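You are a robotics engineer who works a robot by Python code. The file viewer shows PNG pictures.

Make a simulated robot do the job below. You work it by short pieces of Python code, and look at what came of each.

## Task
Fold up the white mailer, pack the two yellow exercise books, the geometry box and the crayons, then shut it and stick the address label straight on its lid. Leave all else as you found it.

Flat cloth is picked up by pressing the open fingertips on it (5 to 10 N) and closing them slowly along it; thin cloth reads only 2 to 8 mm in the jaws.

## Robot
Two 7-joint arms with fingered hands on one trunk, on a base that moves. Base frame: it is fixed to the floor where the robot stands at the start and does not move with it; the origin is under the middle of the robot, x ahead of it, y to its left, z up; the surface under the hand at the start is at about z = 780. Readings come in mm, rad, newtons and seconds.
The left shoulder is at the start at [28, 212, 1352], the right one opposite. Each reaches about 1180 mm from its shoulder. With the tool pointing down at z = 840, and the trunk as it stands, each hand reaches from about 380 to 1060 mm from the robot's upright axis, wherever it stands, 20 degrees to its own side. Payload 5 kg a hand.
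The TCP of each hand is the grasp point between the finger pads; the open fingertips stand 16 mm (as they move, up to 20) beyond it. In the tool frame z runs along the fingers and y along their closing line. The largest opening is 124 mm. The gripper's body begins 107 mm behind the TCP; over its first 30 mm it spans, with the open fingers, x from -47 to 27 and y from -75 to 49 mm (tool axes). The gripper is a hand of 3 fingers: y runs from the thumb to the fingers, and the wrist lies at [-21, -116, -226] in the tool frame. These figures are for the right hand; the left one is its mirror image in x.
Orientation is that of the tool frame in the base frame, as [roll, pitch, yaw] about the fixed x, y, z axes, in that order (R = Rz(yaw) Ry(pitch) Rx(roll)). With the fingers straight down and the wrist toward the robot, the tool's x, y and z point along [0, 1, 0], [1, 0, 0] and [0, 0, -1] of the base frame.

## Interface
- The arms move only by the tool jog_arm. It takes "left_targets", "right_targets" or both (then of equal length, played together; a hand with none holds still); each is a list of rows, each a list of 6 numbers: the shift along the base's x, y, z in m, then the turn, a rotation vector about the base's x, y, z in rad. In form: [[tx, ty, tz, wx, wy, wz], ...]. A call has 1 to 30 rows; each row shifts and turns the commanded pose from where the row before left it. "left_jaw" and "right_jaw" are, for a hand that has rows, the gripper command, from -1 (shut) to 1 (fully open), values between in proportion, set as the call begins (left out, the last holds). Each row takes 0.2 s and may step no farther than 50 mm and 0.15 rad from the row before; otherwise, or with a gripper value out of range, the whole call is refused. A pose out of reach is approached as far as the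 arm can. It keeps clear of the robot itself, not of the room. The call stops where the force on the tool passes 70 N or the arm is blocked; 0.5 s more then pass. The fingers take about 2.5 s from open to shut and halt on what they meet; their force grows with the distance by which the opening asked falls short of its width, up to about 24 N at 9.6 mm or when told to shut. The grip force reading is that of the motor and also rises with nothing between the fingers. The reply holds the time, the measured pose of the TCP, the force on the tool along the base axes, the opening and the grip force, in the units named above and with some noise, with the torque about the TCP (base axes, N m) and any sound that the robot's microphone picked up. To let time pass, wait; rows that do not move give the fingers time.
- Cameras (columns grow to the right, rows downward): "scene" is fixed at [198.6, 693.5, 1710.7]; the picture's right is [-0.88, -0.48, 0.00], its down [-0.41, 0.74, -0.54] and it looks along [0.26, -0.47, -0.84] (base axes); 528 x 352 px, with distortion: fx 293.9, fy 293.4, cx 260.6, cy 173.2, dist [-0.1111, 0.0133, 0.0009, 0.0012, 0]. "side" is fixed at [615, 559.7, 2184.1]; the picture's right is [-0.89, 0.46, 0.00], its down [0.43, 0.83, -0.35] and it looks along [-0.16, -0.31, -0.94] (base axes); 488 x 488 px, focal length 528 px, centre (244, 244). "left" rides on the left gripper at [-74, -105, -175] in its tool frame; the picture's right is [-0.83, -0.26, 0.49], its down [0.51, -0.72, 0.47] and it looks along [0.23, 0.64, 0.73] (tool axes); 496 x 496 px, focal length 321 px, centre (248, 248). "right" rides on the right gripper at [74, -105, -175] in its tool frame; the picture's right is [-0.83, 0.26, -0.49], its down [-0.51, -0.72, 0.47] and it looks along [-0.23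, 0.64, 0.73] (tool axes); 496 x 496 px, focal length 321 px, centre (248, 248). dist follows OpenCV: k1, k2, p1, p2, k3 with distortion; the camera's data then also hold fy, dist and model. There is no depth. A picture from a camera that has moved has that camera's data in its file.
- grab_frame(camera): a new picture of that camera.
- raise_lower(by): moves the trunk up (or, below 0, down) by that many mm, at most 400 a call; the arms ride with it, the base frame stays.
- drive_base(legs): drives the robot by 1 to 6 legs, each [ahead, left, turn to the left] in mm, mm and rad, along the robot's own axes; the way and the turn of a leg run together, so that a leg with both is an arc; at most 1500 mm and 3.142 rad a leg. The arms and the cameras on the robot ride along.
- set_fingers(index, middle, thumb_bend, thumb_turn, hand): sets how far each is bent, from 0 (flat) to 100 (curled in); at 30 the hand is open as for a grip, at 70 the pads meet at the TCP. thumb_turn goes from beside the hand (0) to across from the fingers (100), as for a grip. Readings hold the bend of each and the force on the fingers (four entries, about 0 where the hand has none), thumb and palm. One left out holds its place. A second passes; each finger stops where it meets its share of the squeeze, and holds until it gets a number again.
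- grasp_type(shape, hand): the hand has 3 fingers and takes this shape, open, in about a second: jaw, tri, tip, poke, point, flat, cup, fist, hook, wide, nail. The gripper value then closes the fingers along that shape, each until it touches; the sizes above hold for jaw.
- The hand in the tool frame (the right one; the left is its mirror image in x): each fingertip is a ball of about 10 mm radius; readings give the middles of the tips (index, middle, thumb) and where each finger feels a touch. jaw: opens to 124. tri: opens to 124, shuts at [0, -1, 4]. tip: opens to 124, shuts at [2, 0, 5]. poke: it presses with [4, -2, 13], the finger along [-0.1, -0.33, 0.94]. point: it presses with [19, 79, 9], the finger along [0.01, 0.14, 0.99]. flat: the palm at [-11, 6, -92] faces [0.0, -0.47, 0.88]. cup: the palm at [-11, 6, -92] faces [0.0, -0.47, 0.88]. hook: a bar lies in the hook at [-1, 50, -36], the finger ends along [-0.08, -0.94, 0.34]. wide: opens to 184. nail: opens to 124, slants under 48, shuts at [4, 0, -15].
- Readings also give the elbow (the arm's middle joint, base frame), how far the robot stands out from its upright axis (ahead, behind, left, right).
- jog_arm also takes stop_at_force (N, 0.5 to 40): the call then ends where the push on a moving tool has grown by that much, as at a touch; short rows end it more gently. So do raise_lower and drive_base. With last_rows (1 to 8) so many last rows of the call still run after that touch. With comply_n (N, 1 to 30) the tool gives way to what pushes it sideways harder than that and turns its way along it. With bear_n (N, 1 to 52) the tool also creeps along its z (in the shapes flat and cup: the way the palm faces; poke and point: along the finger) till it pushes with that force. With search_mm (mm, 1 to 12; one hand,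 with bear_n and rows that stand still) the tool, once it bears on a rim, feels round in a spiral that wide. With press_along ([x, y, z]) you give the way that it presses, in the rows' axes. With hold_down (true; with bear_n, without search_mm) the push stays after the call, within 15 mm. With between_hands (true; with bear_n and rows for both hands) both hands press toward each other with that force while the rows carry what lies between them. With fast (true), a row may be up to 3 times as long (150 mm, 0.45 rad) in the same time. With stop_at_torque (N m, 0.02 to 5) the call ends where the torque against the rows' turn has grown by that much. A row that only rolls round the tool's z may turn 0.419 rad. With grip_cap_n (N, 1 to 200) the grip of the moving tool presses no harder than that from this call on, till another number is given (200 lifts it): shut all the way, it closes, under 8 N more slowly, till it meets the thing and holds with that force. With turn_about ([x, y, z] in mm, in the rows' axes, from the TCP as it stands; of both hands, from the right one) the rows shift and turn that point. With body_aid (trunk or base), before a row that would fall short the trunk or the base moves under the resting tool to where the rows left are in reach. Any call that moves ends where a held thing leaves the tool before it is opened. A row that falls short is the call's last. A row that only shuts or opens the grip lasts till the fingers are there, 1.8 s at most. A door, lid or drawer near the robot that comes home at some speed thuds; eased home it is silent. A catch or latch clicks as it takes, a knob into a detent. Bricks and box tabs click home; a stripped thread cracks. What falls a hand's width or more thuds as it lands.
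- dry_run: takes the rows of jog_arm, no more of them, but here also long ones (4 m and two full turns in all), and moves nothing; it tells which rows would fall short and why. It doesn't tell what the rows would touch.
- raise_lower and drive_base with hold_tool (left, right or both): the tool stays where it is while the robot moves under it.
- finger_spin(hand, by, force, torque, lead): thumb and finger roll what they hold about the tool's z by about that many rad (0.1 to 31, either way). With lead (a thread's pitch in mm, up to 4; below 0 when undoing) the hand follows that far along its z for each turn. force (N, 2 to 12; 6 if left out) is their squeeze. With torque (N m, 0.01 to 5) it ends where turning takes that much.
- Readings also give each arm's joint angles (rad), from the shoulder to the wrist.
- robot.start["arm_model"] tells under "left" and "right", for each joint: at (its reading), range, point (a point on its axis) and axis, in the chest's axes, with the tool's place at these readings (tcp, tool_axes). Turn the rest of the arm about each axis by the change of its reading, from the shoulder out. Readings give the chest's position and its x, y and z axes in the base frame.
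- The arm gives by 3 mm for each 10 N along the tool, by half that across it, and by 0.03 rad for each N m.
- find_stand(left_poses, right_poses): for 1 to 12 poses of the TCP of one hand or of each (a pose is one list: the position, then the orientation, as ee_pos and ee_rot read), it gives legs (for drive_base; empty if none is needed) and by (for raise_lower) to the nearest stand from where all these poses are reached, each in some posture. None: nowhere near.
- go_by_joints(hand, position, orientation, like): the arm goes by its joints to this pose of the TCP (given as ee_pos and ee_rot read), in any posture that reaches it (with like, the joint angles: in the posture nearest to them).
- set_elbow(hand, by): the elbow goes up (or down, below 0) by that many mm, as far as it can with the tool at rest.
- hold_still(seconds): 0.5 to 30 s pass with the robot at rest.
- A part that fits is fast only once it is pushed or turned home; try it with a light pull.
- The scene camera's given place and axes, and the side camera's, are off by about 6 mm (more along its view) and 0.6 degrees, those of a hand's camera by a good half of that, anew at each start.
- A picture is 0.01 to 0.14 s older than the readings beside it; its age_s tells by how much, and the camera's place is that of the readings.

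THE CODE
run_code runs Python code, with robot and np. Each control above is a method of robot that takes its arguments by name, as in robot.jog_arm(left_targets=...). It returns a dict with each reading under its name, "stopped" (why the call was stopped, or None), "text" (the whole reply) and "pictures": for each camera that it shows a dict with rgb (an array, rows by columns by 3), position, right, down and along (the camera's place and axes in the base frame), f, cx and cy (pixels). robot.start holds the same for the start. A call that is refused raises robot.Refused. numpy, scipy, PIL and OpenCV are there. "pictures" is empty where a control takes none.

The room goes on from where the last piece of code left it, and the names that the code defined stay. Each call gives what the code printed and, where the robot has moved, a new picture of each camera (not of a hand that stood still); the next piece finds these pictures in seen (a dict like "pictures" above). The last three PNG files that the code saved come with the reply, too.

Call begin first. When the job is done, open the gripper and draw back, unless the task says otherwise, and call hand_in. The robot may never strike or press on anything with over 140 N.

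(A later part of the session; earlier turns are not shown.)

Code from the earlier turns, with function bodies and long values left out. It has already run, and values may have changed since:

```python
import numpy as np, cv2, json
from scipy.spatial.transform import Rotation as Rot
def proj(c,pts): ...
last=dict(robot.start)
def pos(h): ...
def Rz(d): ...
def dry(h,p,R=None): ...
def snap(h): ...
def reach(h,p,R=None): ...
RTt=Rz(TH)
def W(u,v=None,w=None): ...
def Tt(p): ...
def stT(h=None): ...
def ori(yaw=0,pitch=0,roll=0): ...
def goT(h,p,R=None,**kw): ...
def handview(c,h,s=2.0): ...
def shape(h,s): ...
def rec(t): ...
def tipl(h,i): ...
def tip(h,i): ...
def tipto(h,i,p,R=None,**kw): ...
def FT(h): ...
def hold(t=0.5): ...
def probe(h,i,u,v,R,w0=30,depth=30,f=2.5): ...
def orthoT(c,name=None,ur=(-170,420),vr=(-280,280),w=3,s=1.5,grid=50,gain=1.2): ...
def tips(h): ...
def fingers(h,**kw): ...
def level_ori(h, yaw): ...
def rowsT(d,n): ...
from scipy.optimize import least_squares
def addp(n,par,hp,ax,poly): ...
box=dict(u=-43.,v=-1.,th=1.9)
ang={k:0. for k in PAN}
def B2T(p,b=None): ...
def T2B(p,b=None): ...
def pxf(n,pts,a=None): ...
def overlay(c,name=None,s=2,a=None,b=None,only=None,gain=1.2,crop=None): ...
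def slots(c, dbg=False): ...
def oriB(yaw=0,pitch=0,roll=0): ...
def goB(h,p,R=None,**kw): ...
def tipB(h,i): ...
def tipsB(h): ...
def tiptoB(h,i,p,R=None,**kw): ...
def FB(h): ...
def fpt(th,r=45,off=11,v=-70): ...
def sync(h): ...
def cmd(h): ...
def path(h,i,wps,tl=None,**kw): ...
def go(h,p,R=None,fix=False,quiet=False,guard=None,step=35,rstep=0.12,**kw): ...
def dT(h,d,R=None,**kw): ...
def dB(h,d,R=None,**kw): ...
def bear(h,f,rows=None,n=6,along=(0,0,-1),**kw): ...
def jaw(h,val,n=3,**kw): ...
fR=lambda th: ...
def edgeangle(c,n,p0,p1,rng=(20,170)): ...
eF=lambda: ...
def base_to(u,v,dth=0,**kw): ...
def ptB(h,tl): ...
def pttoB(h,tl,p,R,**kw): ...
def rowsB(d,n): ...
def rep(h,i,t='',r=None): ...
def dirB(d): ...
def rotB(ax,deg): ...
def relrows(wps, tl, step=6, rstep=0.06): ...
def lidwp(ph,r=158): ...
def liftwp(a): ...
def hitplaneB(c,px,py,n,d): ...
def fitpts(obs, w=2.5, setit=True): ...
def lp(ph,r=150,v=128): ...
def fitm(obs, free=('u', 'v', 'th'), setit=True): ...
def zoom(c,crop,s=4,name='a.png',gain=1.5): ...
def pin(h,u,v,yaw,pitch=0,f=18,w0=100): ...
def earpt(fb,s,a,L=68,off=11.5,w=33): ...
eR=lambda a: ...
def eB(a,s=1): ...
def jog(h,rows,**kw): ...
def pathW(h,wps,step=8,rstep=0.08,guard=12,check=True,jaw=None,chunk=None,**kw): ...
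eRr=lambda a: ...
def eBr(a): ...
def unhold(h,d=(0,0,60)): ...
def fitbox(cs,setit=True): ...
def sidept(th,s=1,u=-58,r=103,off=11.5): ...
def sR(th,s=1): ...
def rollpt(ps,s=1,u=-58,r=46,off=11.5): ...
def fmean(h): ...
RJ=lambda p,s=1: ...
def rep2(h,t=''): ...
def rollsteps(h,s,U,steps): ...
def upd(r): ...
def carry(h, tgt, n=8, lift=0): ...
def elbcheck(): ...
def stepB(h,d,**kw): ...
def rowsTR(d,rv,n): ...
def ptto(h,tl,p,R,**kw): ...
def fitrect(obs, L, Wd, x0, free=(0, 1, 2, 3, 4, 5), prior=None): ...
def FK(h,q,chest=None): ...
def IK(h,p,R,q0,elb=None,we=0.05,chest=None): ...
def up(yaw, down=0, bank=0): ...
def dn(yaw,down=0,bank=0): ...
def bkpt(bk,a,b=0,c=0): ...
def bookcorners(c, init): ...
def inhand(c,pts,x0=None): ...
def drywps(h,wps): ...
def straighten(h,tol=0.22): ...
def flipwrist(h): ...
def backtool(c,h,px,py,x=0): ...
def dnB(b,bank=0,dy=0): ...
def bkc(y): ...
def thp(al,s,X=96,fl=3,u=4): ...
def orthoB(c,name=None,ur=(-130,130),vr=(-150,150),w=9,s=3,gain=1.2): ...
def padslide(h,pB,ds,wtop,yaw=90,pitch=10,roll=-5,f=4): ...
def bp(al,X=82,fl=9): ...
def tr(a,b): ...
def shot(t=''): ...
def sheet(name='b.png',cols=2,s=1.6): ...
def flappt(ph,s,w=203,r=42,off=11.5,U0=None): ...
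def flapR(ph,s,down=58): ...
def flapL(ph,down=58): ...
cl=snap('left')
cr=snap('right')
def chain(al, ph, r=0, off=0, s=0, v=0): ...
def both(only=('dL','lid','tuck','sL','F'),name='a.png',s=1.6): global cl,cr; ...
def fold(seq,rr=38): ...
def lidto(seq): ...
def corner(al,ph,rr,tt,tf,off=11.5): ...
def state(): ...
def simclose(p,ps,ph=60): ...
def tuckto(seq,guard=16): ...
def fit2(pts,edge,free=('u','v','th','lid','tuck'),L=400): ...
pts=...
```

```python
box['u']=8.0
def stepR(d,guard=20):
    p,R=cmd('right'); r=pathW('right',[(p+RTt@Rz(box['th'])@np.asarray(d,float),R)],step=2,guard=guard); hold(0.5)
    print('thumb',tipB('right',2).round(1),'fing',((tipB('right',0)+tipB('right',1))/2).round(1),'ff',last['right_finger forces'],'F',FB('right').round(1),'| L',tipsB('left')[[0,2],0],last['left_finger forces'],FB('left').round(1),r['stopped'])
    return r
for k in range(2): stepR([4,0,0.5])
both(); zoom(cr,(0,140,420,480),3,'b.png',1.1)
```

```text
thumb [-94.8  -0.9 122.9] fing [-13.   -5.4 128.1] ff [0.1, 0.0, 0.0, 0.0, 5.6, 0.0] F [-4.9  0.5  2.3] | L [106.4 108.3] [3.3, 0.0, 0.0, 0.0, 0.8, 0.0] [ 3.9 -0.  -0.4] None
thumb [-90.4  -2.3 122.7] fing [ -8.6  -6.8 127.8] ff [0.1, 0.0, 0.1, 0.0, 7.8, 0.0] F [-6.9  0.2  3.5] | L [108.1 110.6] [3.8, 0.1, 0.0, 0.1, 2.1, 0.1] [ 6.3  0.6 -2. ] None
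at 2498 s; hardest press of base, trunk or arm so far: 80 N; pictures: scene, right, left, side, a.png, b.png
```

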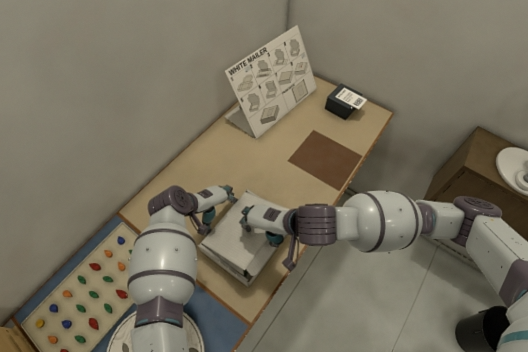

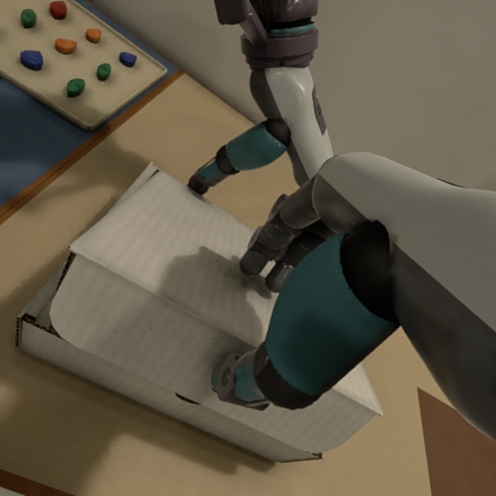

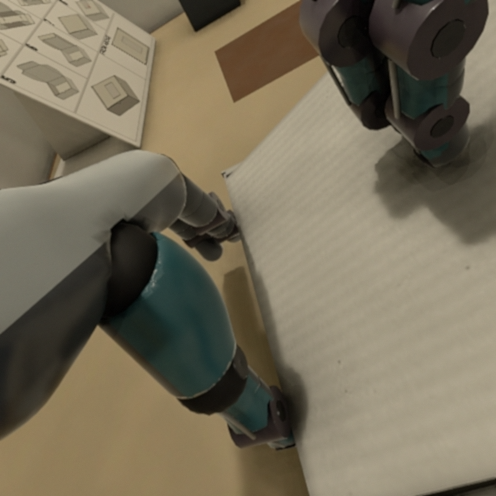

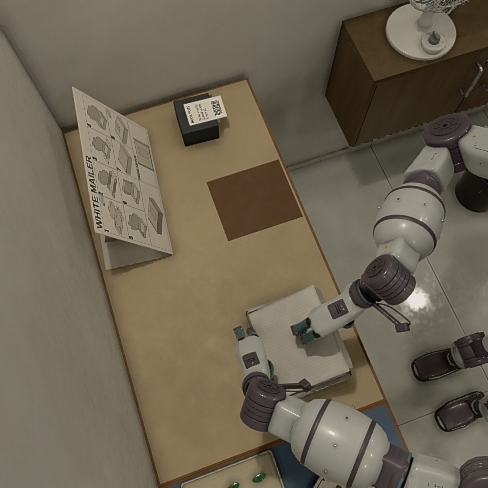

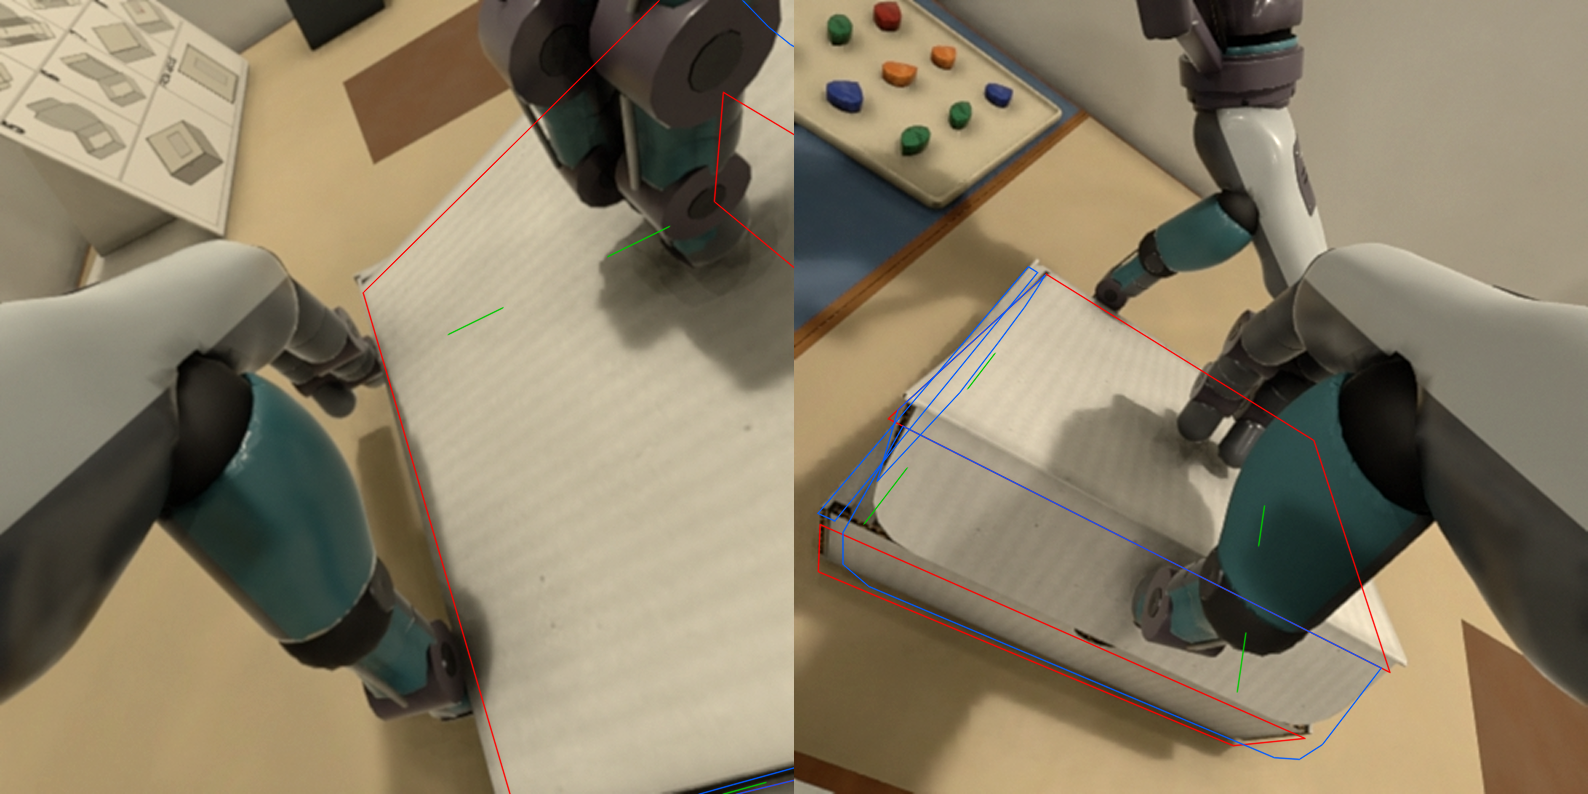

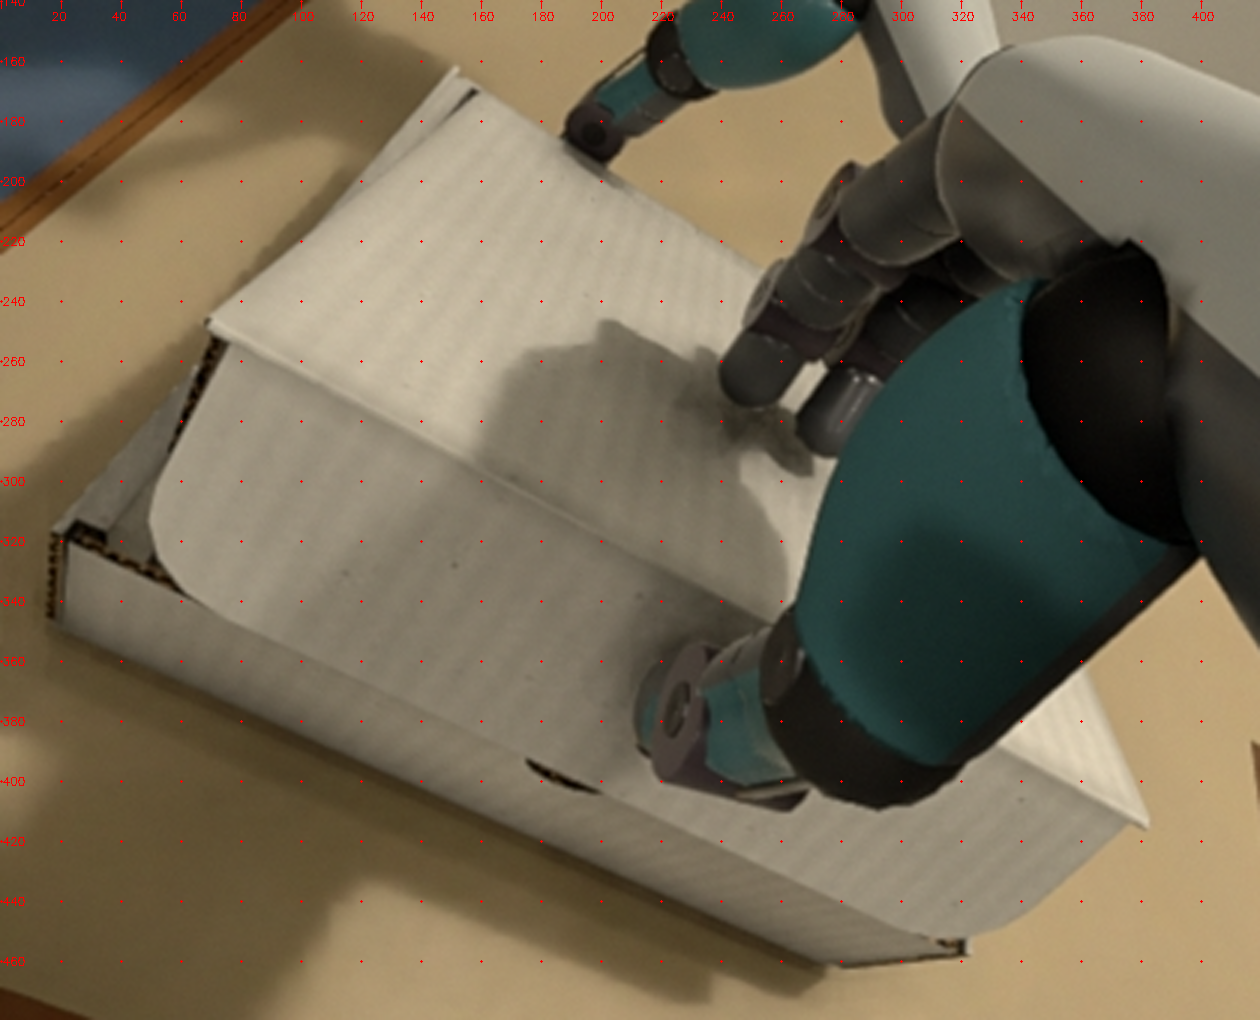

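```python
pts=[(cr,16,317,'oL',(-96,186.5,0)),(cr,15.5,346,'base',(-96,123.5,1)),(cr,152,162,'oL',(96,186.5,0)),(cr,69,247,'lid',(342,112,0)),(cr,382,414.5,'lid',(342,-112,0)),(cr,277,461.5,'base',(-96.5,-123,0)),(cr,323,457,'oR',(-96,-186.5,0))]
fit2(pts,[(cr,80,348),(cr,295,448)])
stepR([4,0,0]); stepR([3,0,0])
both(); zoom(cr,(0,140,420,480),3,'b.png',1.1)
```

```text
fit {'u': 13.5, 'v': 47.5, 'th': -0.1, 'lid': 69.9, 'tuck': 85.2} res [ 0.7 -1.5 -0.1  1.9  0.1 -1.1 -0.5 -0.7 -2.5 -2.6  0.8  2.6  3.   1.7 -0.4  0.5]
al 21.1 ph 85.2 thumb r 15.8 off 15.4 tip [-100.8    0.    77.1] L [103.4 104.4]
thumb [-92.4   0.  123.4] fing [-10.   -3.7 127.5] ff [0.0, 0.1, 0.1, 0.1, 9.1, 0.0] F [-8.4  0.1  3.2] | L [104.1 104.6] [4.3, 0.0, 0.0, 0.0, 2.7, 0.1] [ 7.3  0.3 -1.1] None
thumb [-88.8  -1.3 124.1] fing [ -8.8  -4.3 128.2] ff [0.0, 0.1, 0.0, 0.1, 10.2, 0.0] F [-9.7 -0.1  3.7] | L [102.8 102.6] [4.3, 0.1, 0.0, 0.1, 3.2, 0.0] [ 7.4 -0.5 -1.4] None
at 2504 s; hardest press of base, trunk or arm so far: 80 N; pictures: scene, right, side, a.png, b.png
```

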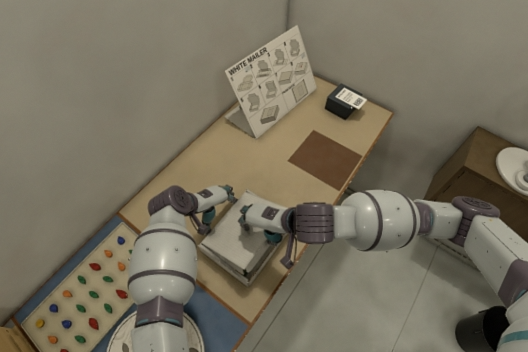

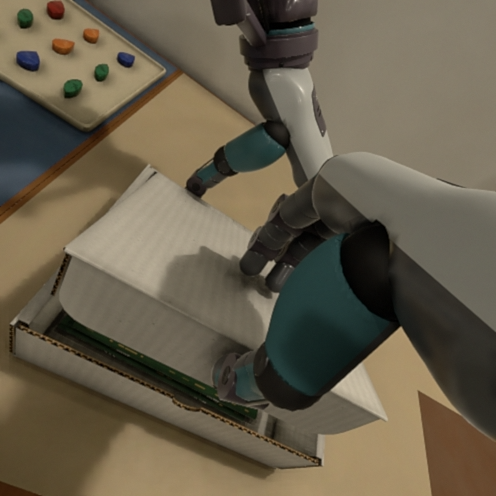

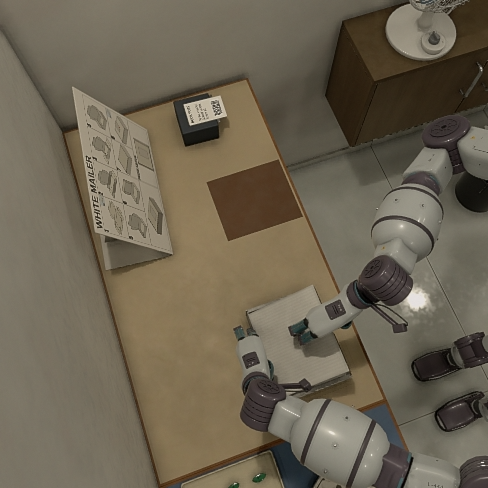

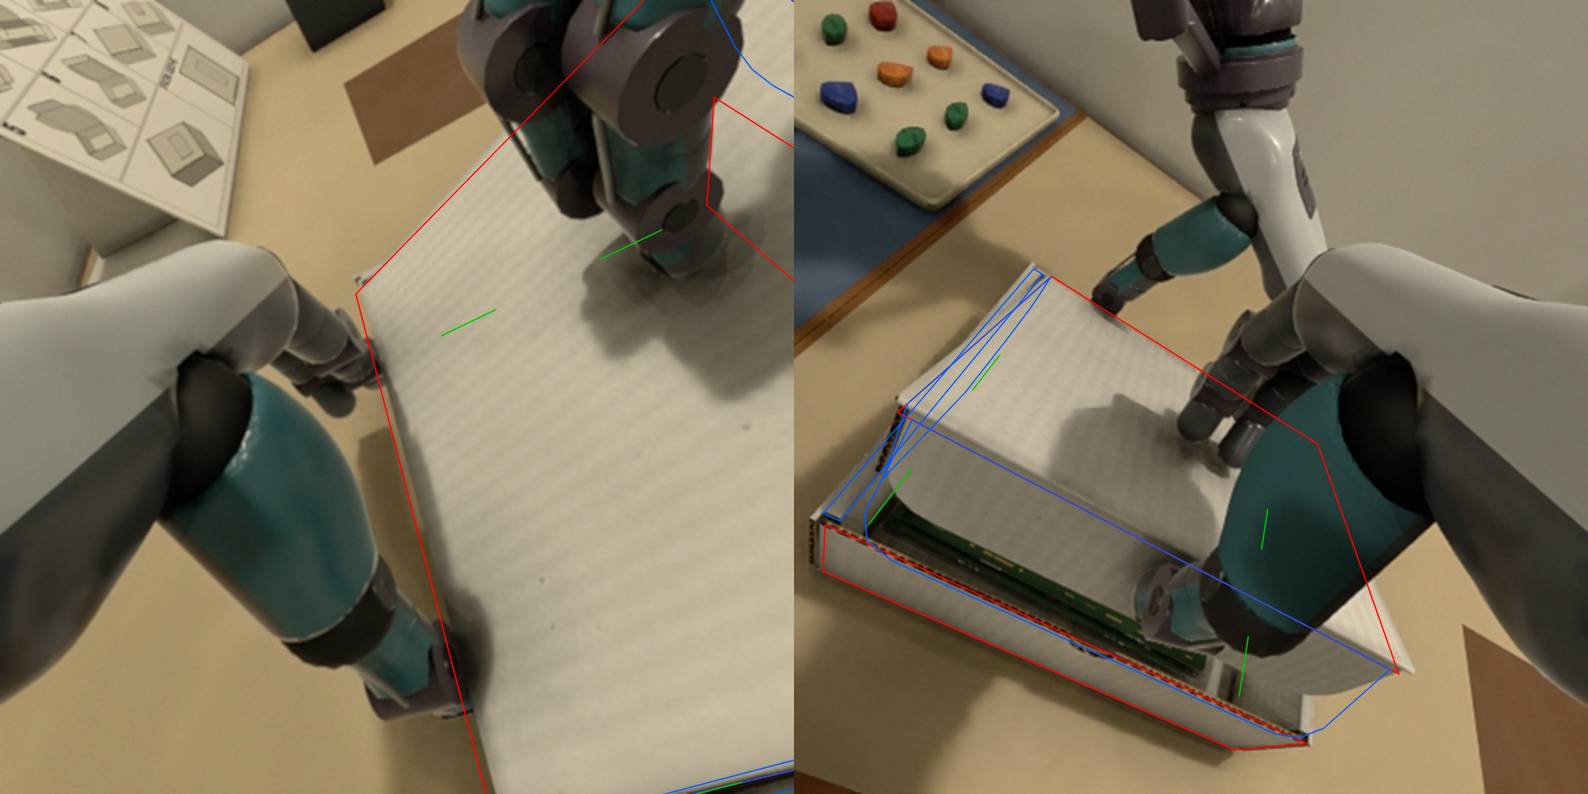

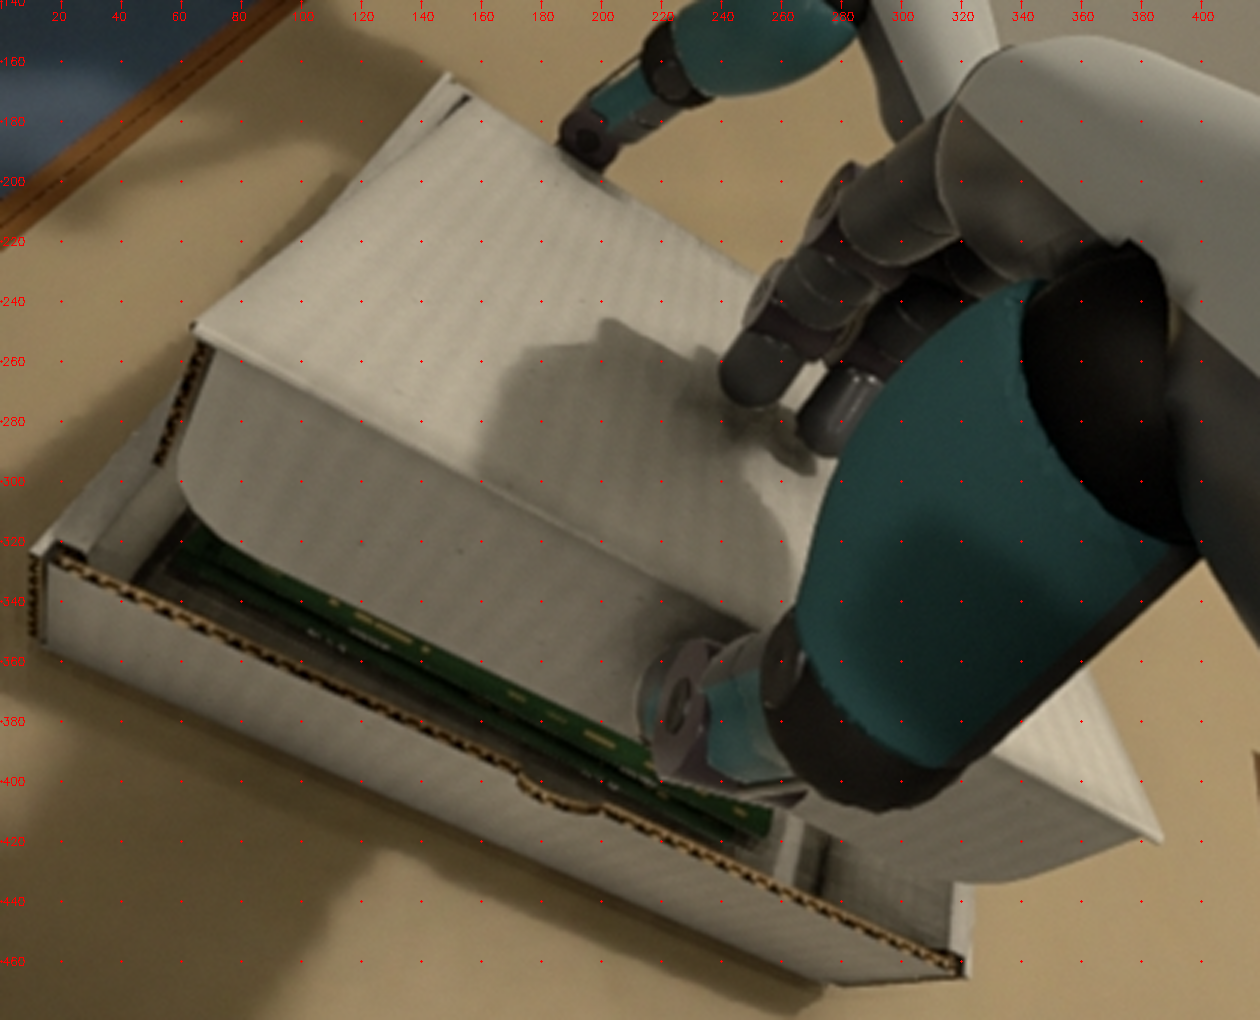

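```python
pts=[(cr,10,323.5,'oL',(-96,186.5,0)),(cr,10,352,'base',(-96,123.5,1)),(cr,149,163.5,'oL',(96,186.5,0)),(cr,64,248.5,'lid',(342,112,0)),(cr,387,419,'lid',(342,-112,0)),(cr,275,467.5,'base',(-96.5,-123,0)),(cr,323,464.5,'oR',(-96,-186.5,0))]
fit2(pts,[(cr,80,323),(cr,290,424)])
```

```text
fit {'u': 14.3, 'v': 48.5, 'th': -0.0, 'lid': 68.6, 'tuck': 105.1} res [-0.1 -0.9 -0.   2.   0.5 -0.4  0.1 -1.  -3.3 -2.5  1.7  2.6  2.3  1.3 -0.3  0.3]
al 22.4 ph 105.1 thumb r 11.6 off 14.7 tip [-81.    0.   75.3] L [101.9 101.8]
at 2504 s; hardest press of base, trunk or arm so far: 80 N; pictures: none, as the robot has not moved
```

```python
def swing(deg,back=0,guard=20):
    p,R=cmd('right'); H=W(B2T([96.1,0,64])); ax=RTt@Rz(box['th'])@np.array([0,-1.,0]); Q=Rot.from_rotvec(ax*np.radians(deg)).as_matrix()
    p2=H+Q@(p-H); d=p2-H; d-=ax*(d@ax); p2=p2+back*d/np.linalg.norm(d)
    r=pathW('right',[(p2,Q@R)],step=3,guard=guard); hold(0.5); ang['lid']+=deg
    print('thumb',tipB('right',2).round(1),'fing',((tipB('right',0)+tipB('right',1))/2).round(1),'ff',last['right_finger forces'],'F',FB('right').round(1),'| L',tipsB('left')[[0,2],0],last['left_finger forces'],r['stopped'],[l for l in r['text'].split('\n') if 'heard' in l])
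swing(3,1.0); swing(4,0.5); swing(4,0.5)
ang['tuck']=99
both(); zoom(cr,(0,140,420,480),3,'b.png',1.1)
```

```text
thumb [-93.2   0.3 113.3] fing [-12.8  -3.3 121.9] ff [0.0, 0.0, 0.0, 0.1, 6.4, 0.0] F [-5.6 -1.   1.5] | L [102.1 102. ] [4.5, 0.0, 0.0, 0.0, 3.0, 0.0] None []
thumb [-97.1  -2.8 100.9] fing [-15.6  -5.2 116.1] ff [0.1, 0.1, 0.0, 0.0, 6.7, 0.0] F [-7.2 -0.4  3. ] | L [100.9 101.9] [4.0, 0.0, 0.1, 0.0, 3.2, 0.1] None []
thumb [-99.5  -1.7  87.5] fing [-20.4  -4.3 107.1] ff [0.0, 0.0, 0.0, 0.0, 5.2, 0.0] F [-5.   0.8  1. ] | L [100.9 101.9] [3.5, 0.1, 0.0, 0.1, 3.1, 0.0] None []
at 2512 s; hardest press of base, trunk or arm so far: 80 N; pictures: scene, right, side, a.png, b.png
```

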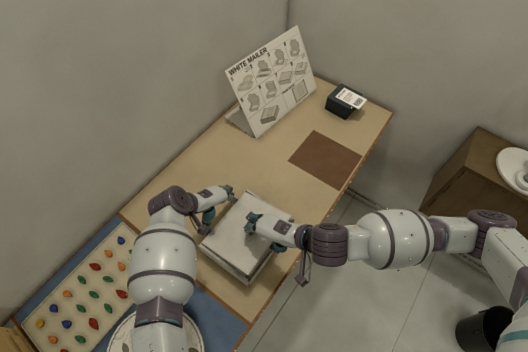

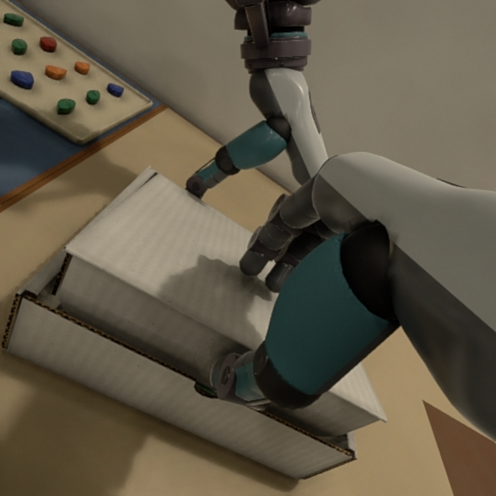

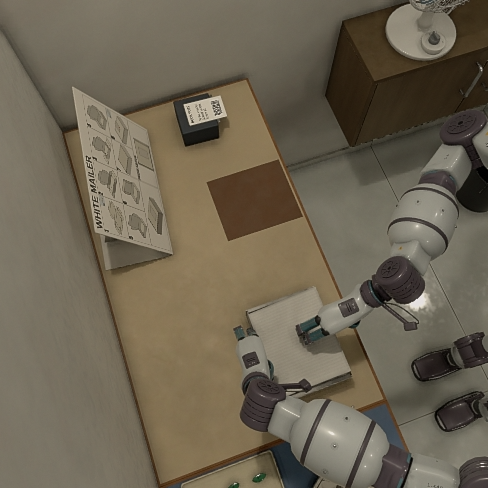

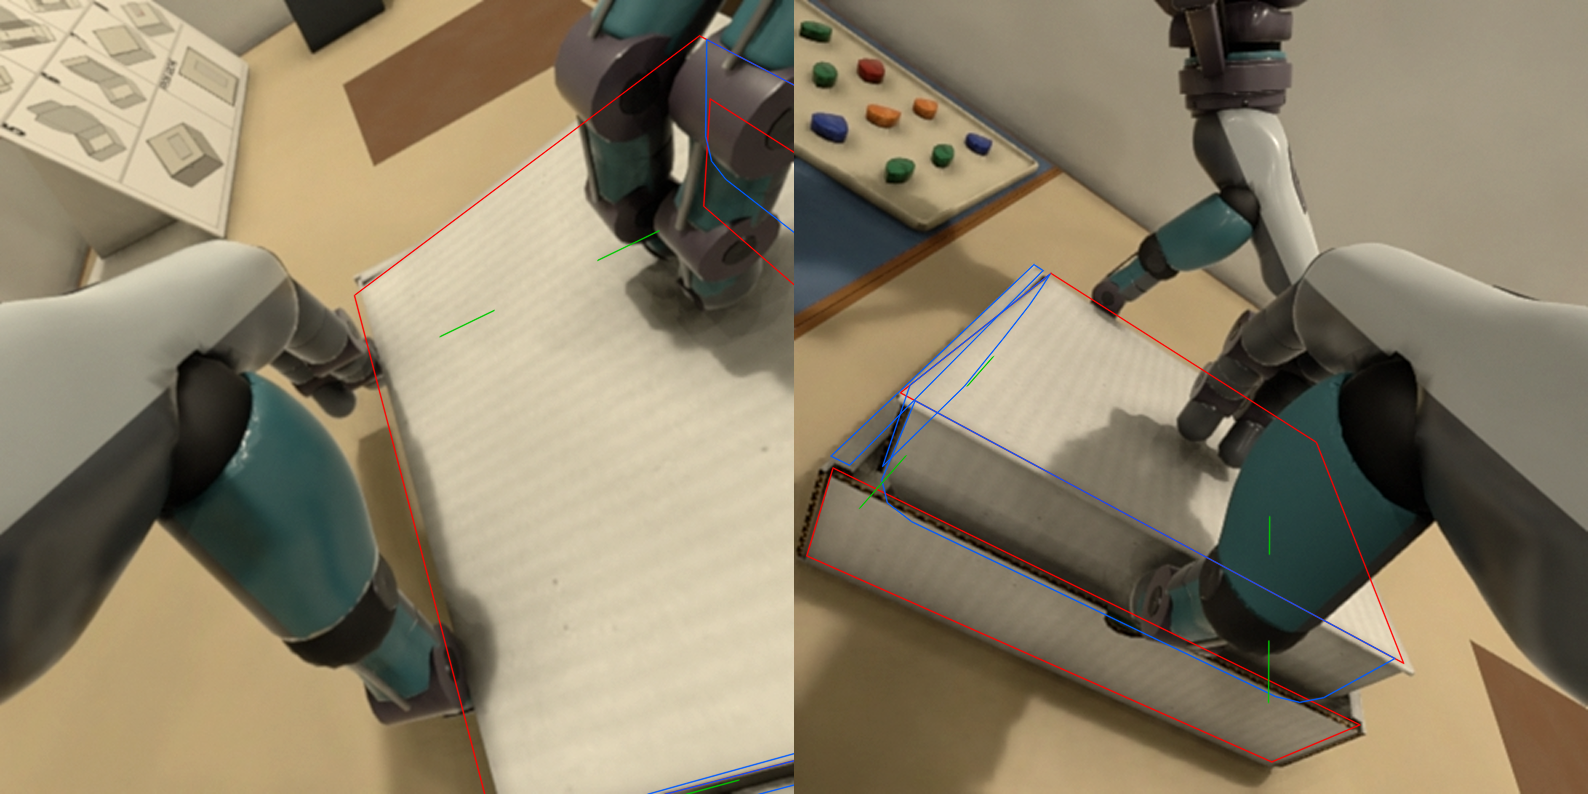

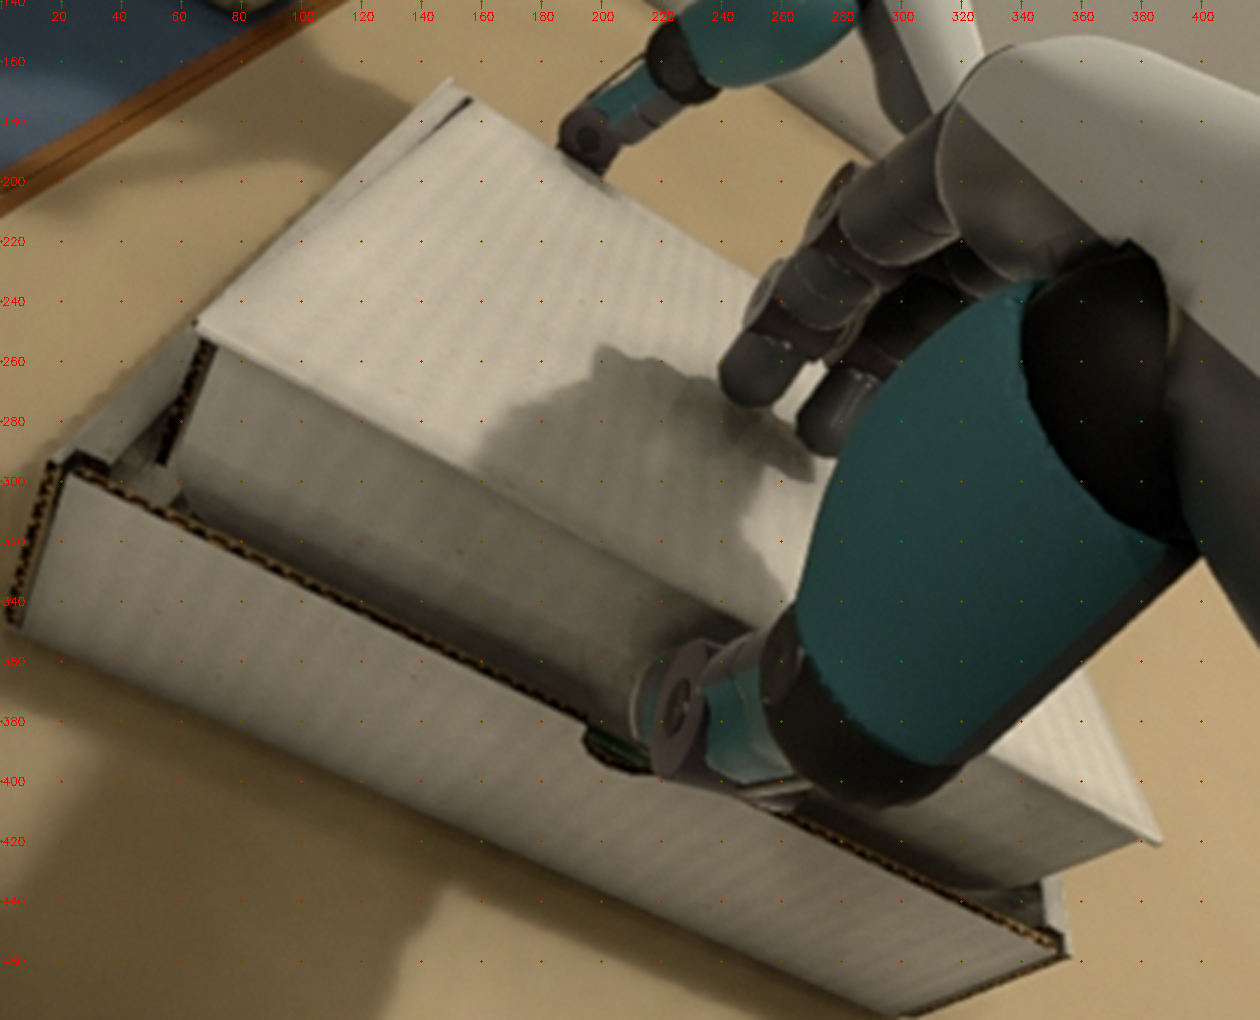

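```python
stepR([-8,0,-2]); stepR([-10,0,-1]); stepR([-8,0,1])
state()
both(); 
```

```text
thumb [-106.5   -2.3   84.5] fing [-27.8  -5.8 105.5] ff [0.0, 0.0, 0.0, 0.0, 1.0, 0.1] F [-1.2  0.2  0.6] | L [100.2  99.9] [1.3, 0.1, 0.1, 0.0, 1.8, 0.0] [ 3.4  0.5 -0.9] None
thumb [-115.5   -1.8   85.2] fing [-36.6  -3.7 105.2] ff [0.0, 1.7, 0.0, 0.0, 0.1, 0.1] F [ 1.1 -0.8  2.9] | L [99.  99.6] [0.2, 0.0, 0.0, 0.1, 0.7, 0.0] [ 2.  -0.   0.3] None
thumb [-123.5   -2.6   85.3] fing [-45.1  -5.  105.5] ff [0.0, 0.9, 0.1, 0.0, 0.0, 0.0] F [-0.2  0.9  0.4] | L [ 99.1 101. ] [0.2, 0.0, 0.0, 0.1, 0.4, 0.0] [-0.7 -0.4  0.1] None
al 11.9 s 37 ph 49.8 r 42 tip [-130.    65.7] thumb [-123.5   85.3] ff [0.0, 0.9, 0.1, 0.0, 0.0, 0.0] F [-0.2  0.9  0.4] | L [ 99.1 101. ] [0.2, 0.0, 0.0, 0.1, 0.4, 0.0]
at 2521 s; hardest press of base, trunk or arm so far: 80 N; pictures: scene, right, left, side, a.png
```

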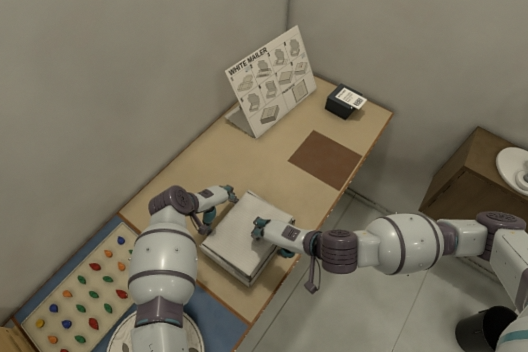

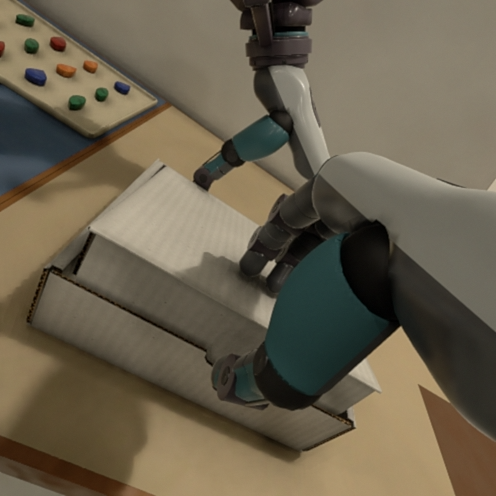

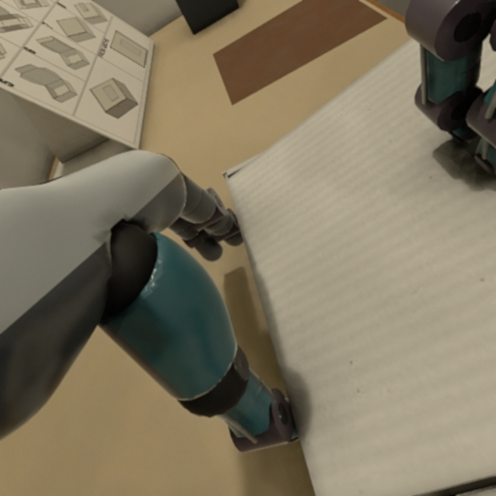

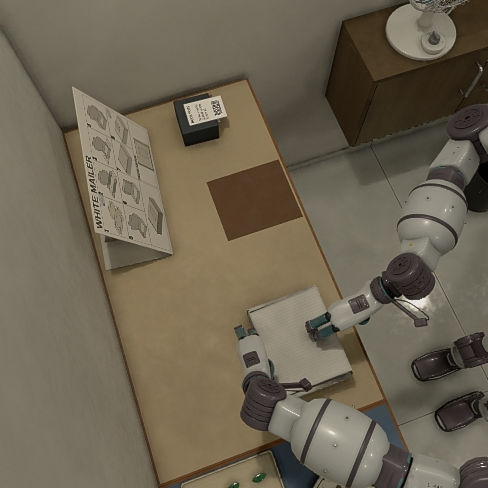

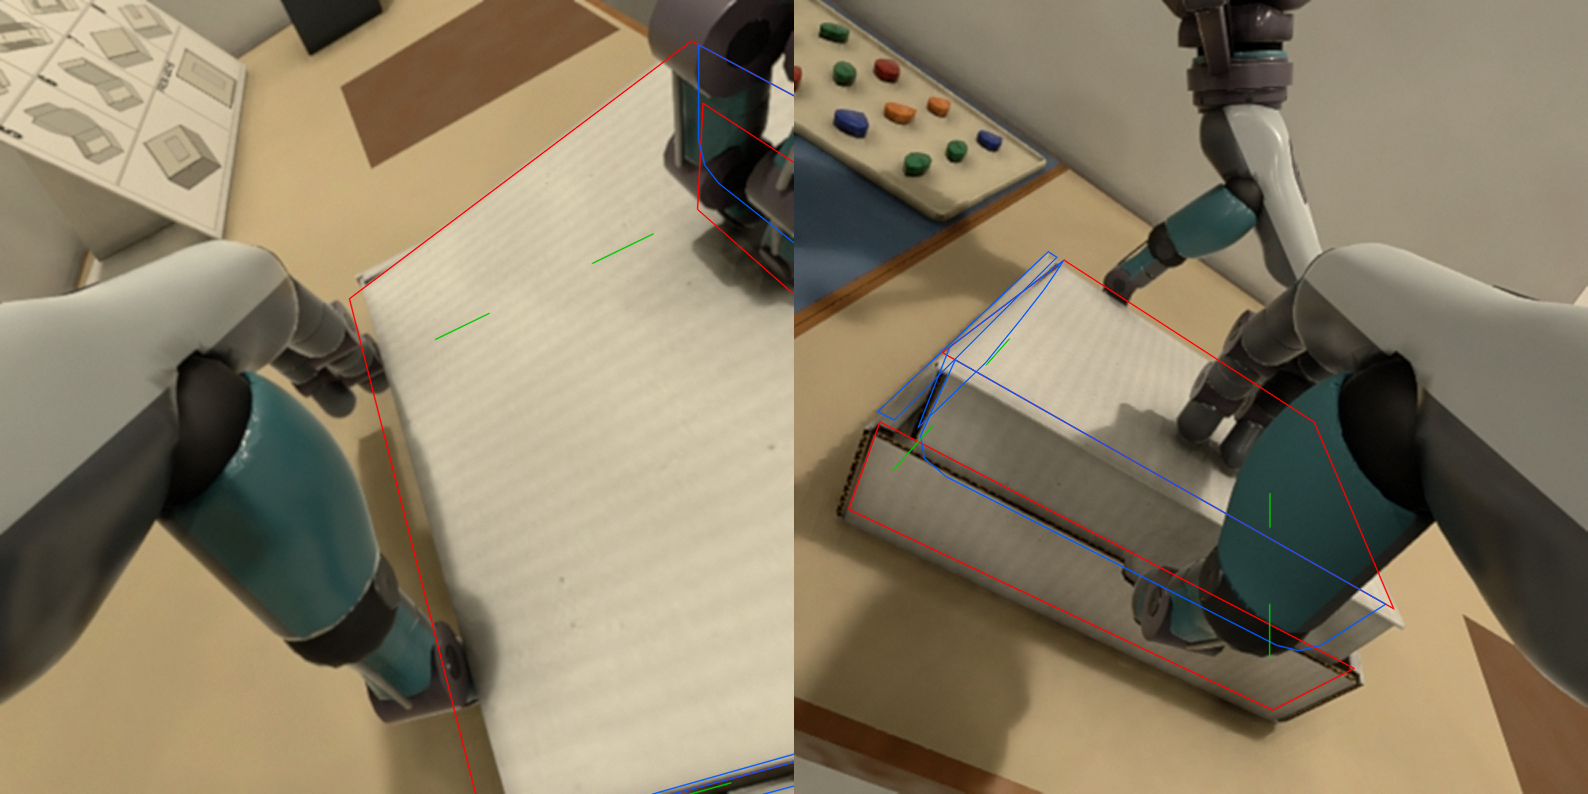

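```python
box['u']-=6
for d in [[-2,0,-7],[-1,0,-7],[-1,0,-6],[0,0,-4],[0,0,-3]]:
    r=stepR(d,guard=8); print([l for l in r['text'].split('\n') if 'heard' in l])
    if r['stopped']: break
ang['lid']=90; ang['tuck']=87
both(); zoom(cr,(0,140,420,480),3,'b.png',1.1)
```

```text
thumb [-119.6   -2.8   79.6] fing [-41.1  -4.7  99.5] ff [0.0, 1.0, 0.0, 0.0, 0.0, 0.0] F [ 0.6 -0.   0. ] | L [105.1 106.9] [0.2, 0.0, 0.0, 0.0, 0.0, 0.0] [ 0.2 -0.2  0. ] None
[]
thumb [-120.7   -1.6   71.5] fing [-42.5  -4.1  91.8] ff [0.0, 0.0, 0.0, 0.0, 0.1, 0.0] F [0.4 0.1 0.5] | L [105.2 107. ] [0.2, 0.0, 0.1, 0.1, 0.1, 0.1] [ 0.2 -0.5  0. ] None
[]
thumb [-121.6   -2.2   66.1] fing [-42.5  -4.6  86.3] ff [0.0, 1.4, 0.0, 0.0, 0.1, 0.0] F [ 0.5 -0.1  2.3] | L [105.1 106.9] [0.2, 0.0, 0.0, 0.1, 0.0, 0.0] [0. 0. 1.] None
[]
thumb [-122.4   -2.7   62.4] fing [-44.   -5.2  82.5] ff [0.0, 0.7, 0.0, 0.0, 0.0, 0.1] F [-0.6  0.1  0.9] | L [105.2 107. ] [0.3, 0.0, 0.0, 0.0, 0.0, 0.0] [ 0.6  0.2 -0.5] None
[]
thumb [-121.9   -3.1   58.3] fing [-43.2  -4.9  78.6] ff [0.0, 1.6, 0.0, 0.1, 0.0, 0.0] F [-0.7 -1.4  1.1] | L [105.1 106.9] [0.2, 0.0, 0.1, 0.0, 0.0, 0.0] [0.6 0.5 0. ] None
[]
at 2530 s; hardest press of base, trunk or arm so far: 80 N; pictures: scene, right, left, side, a.png, b.png
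```

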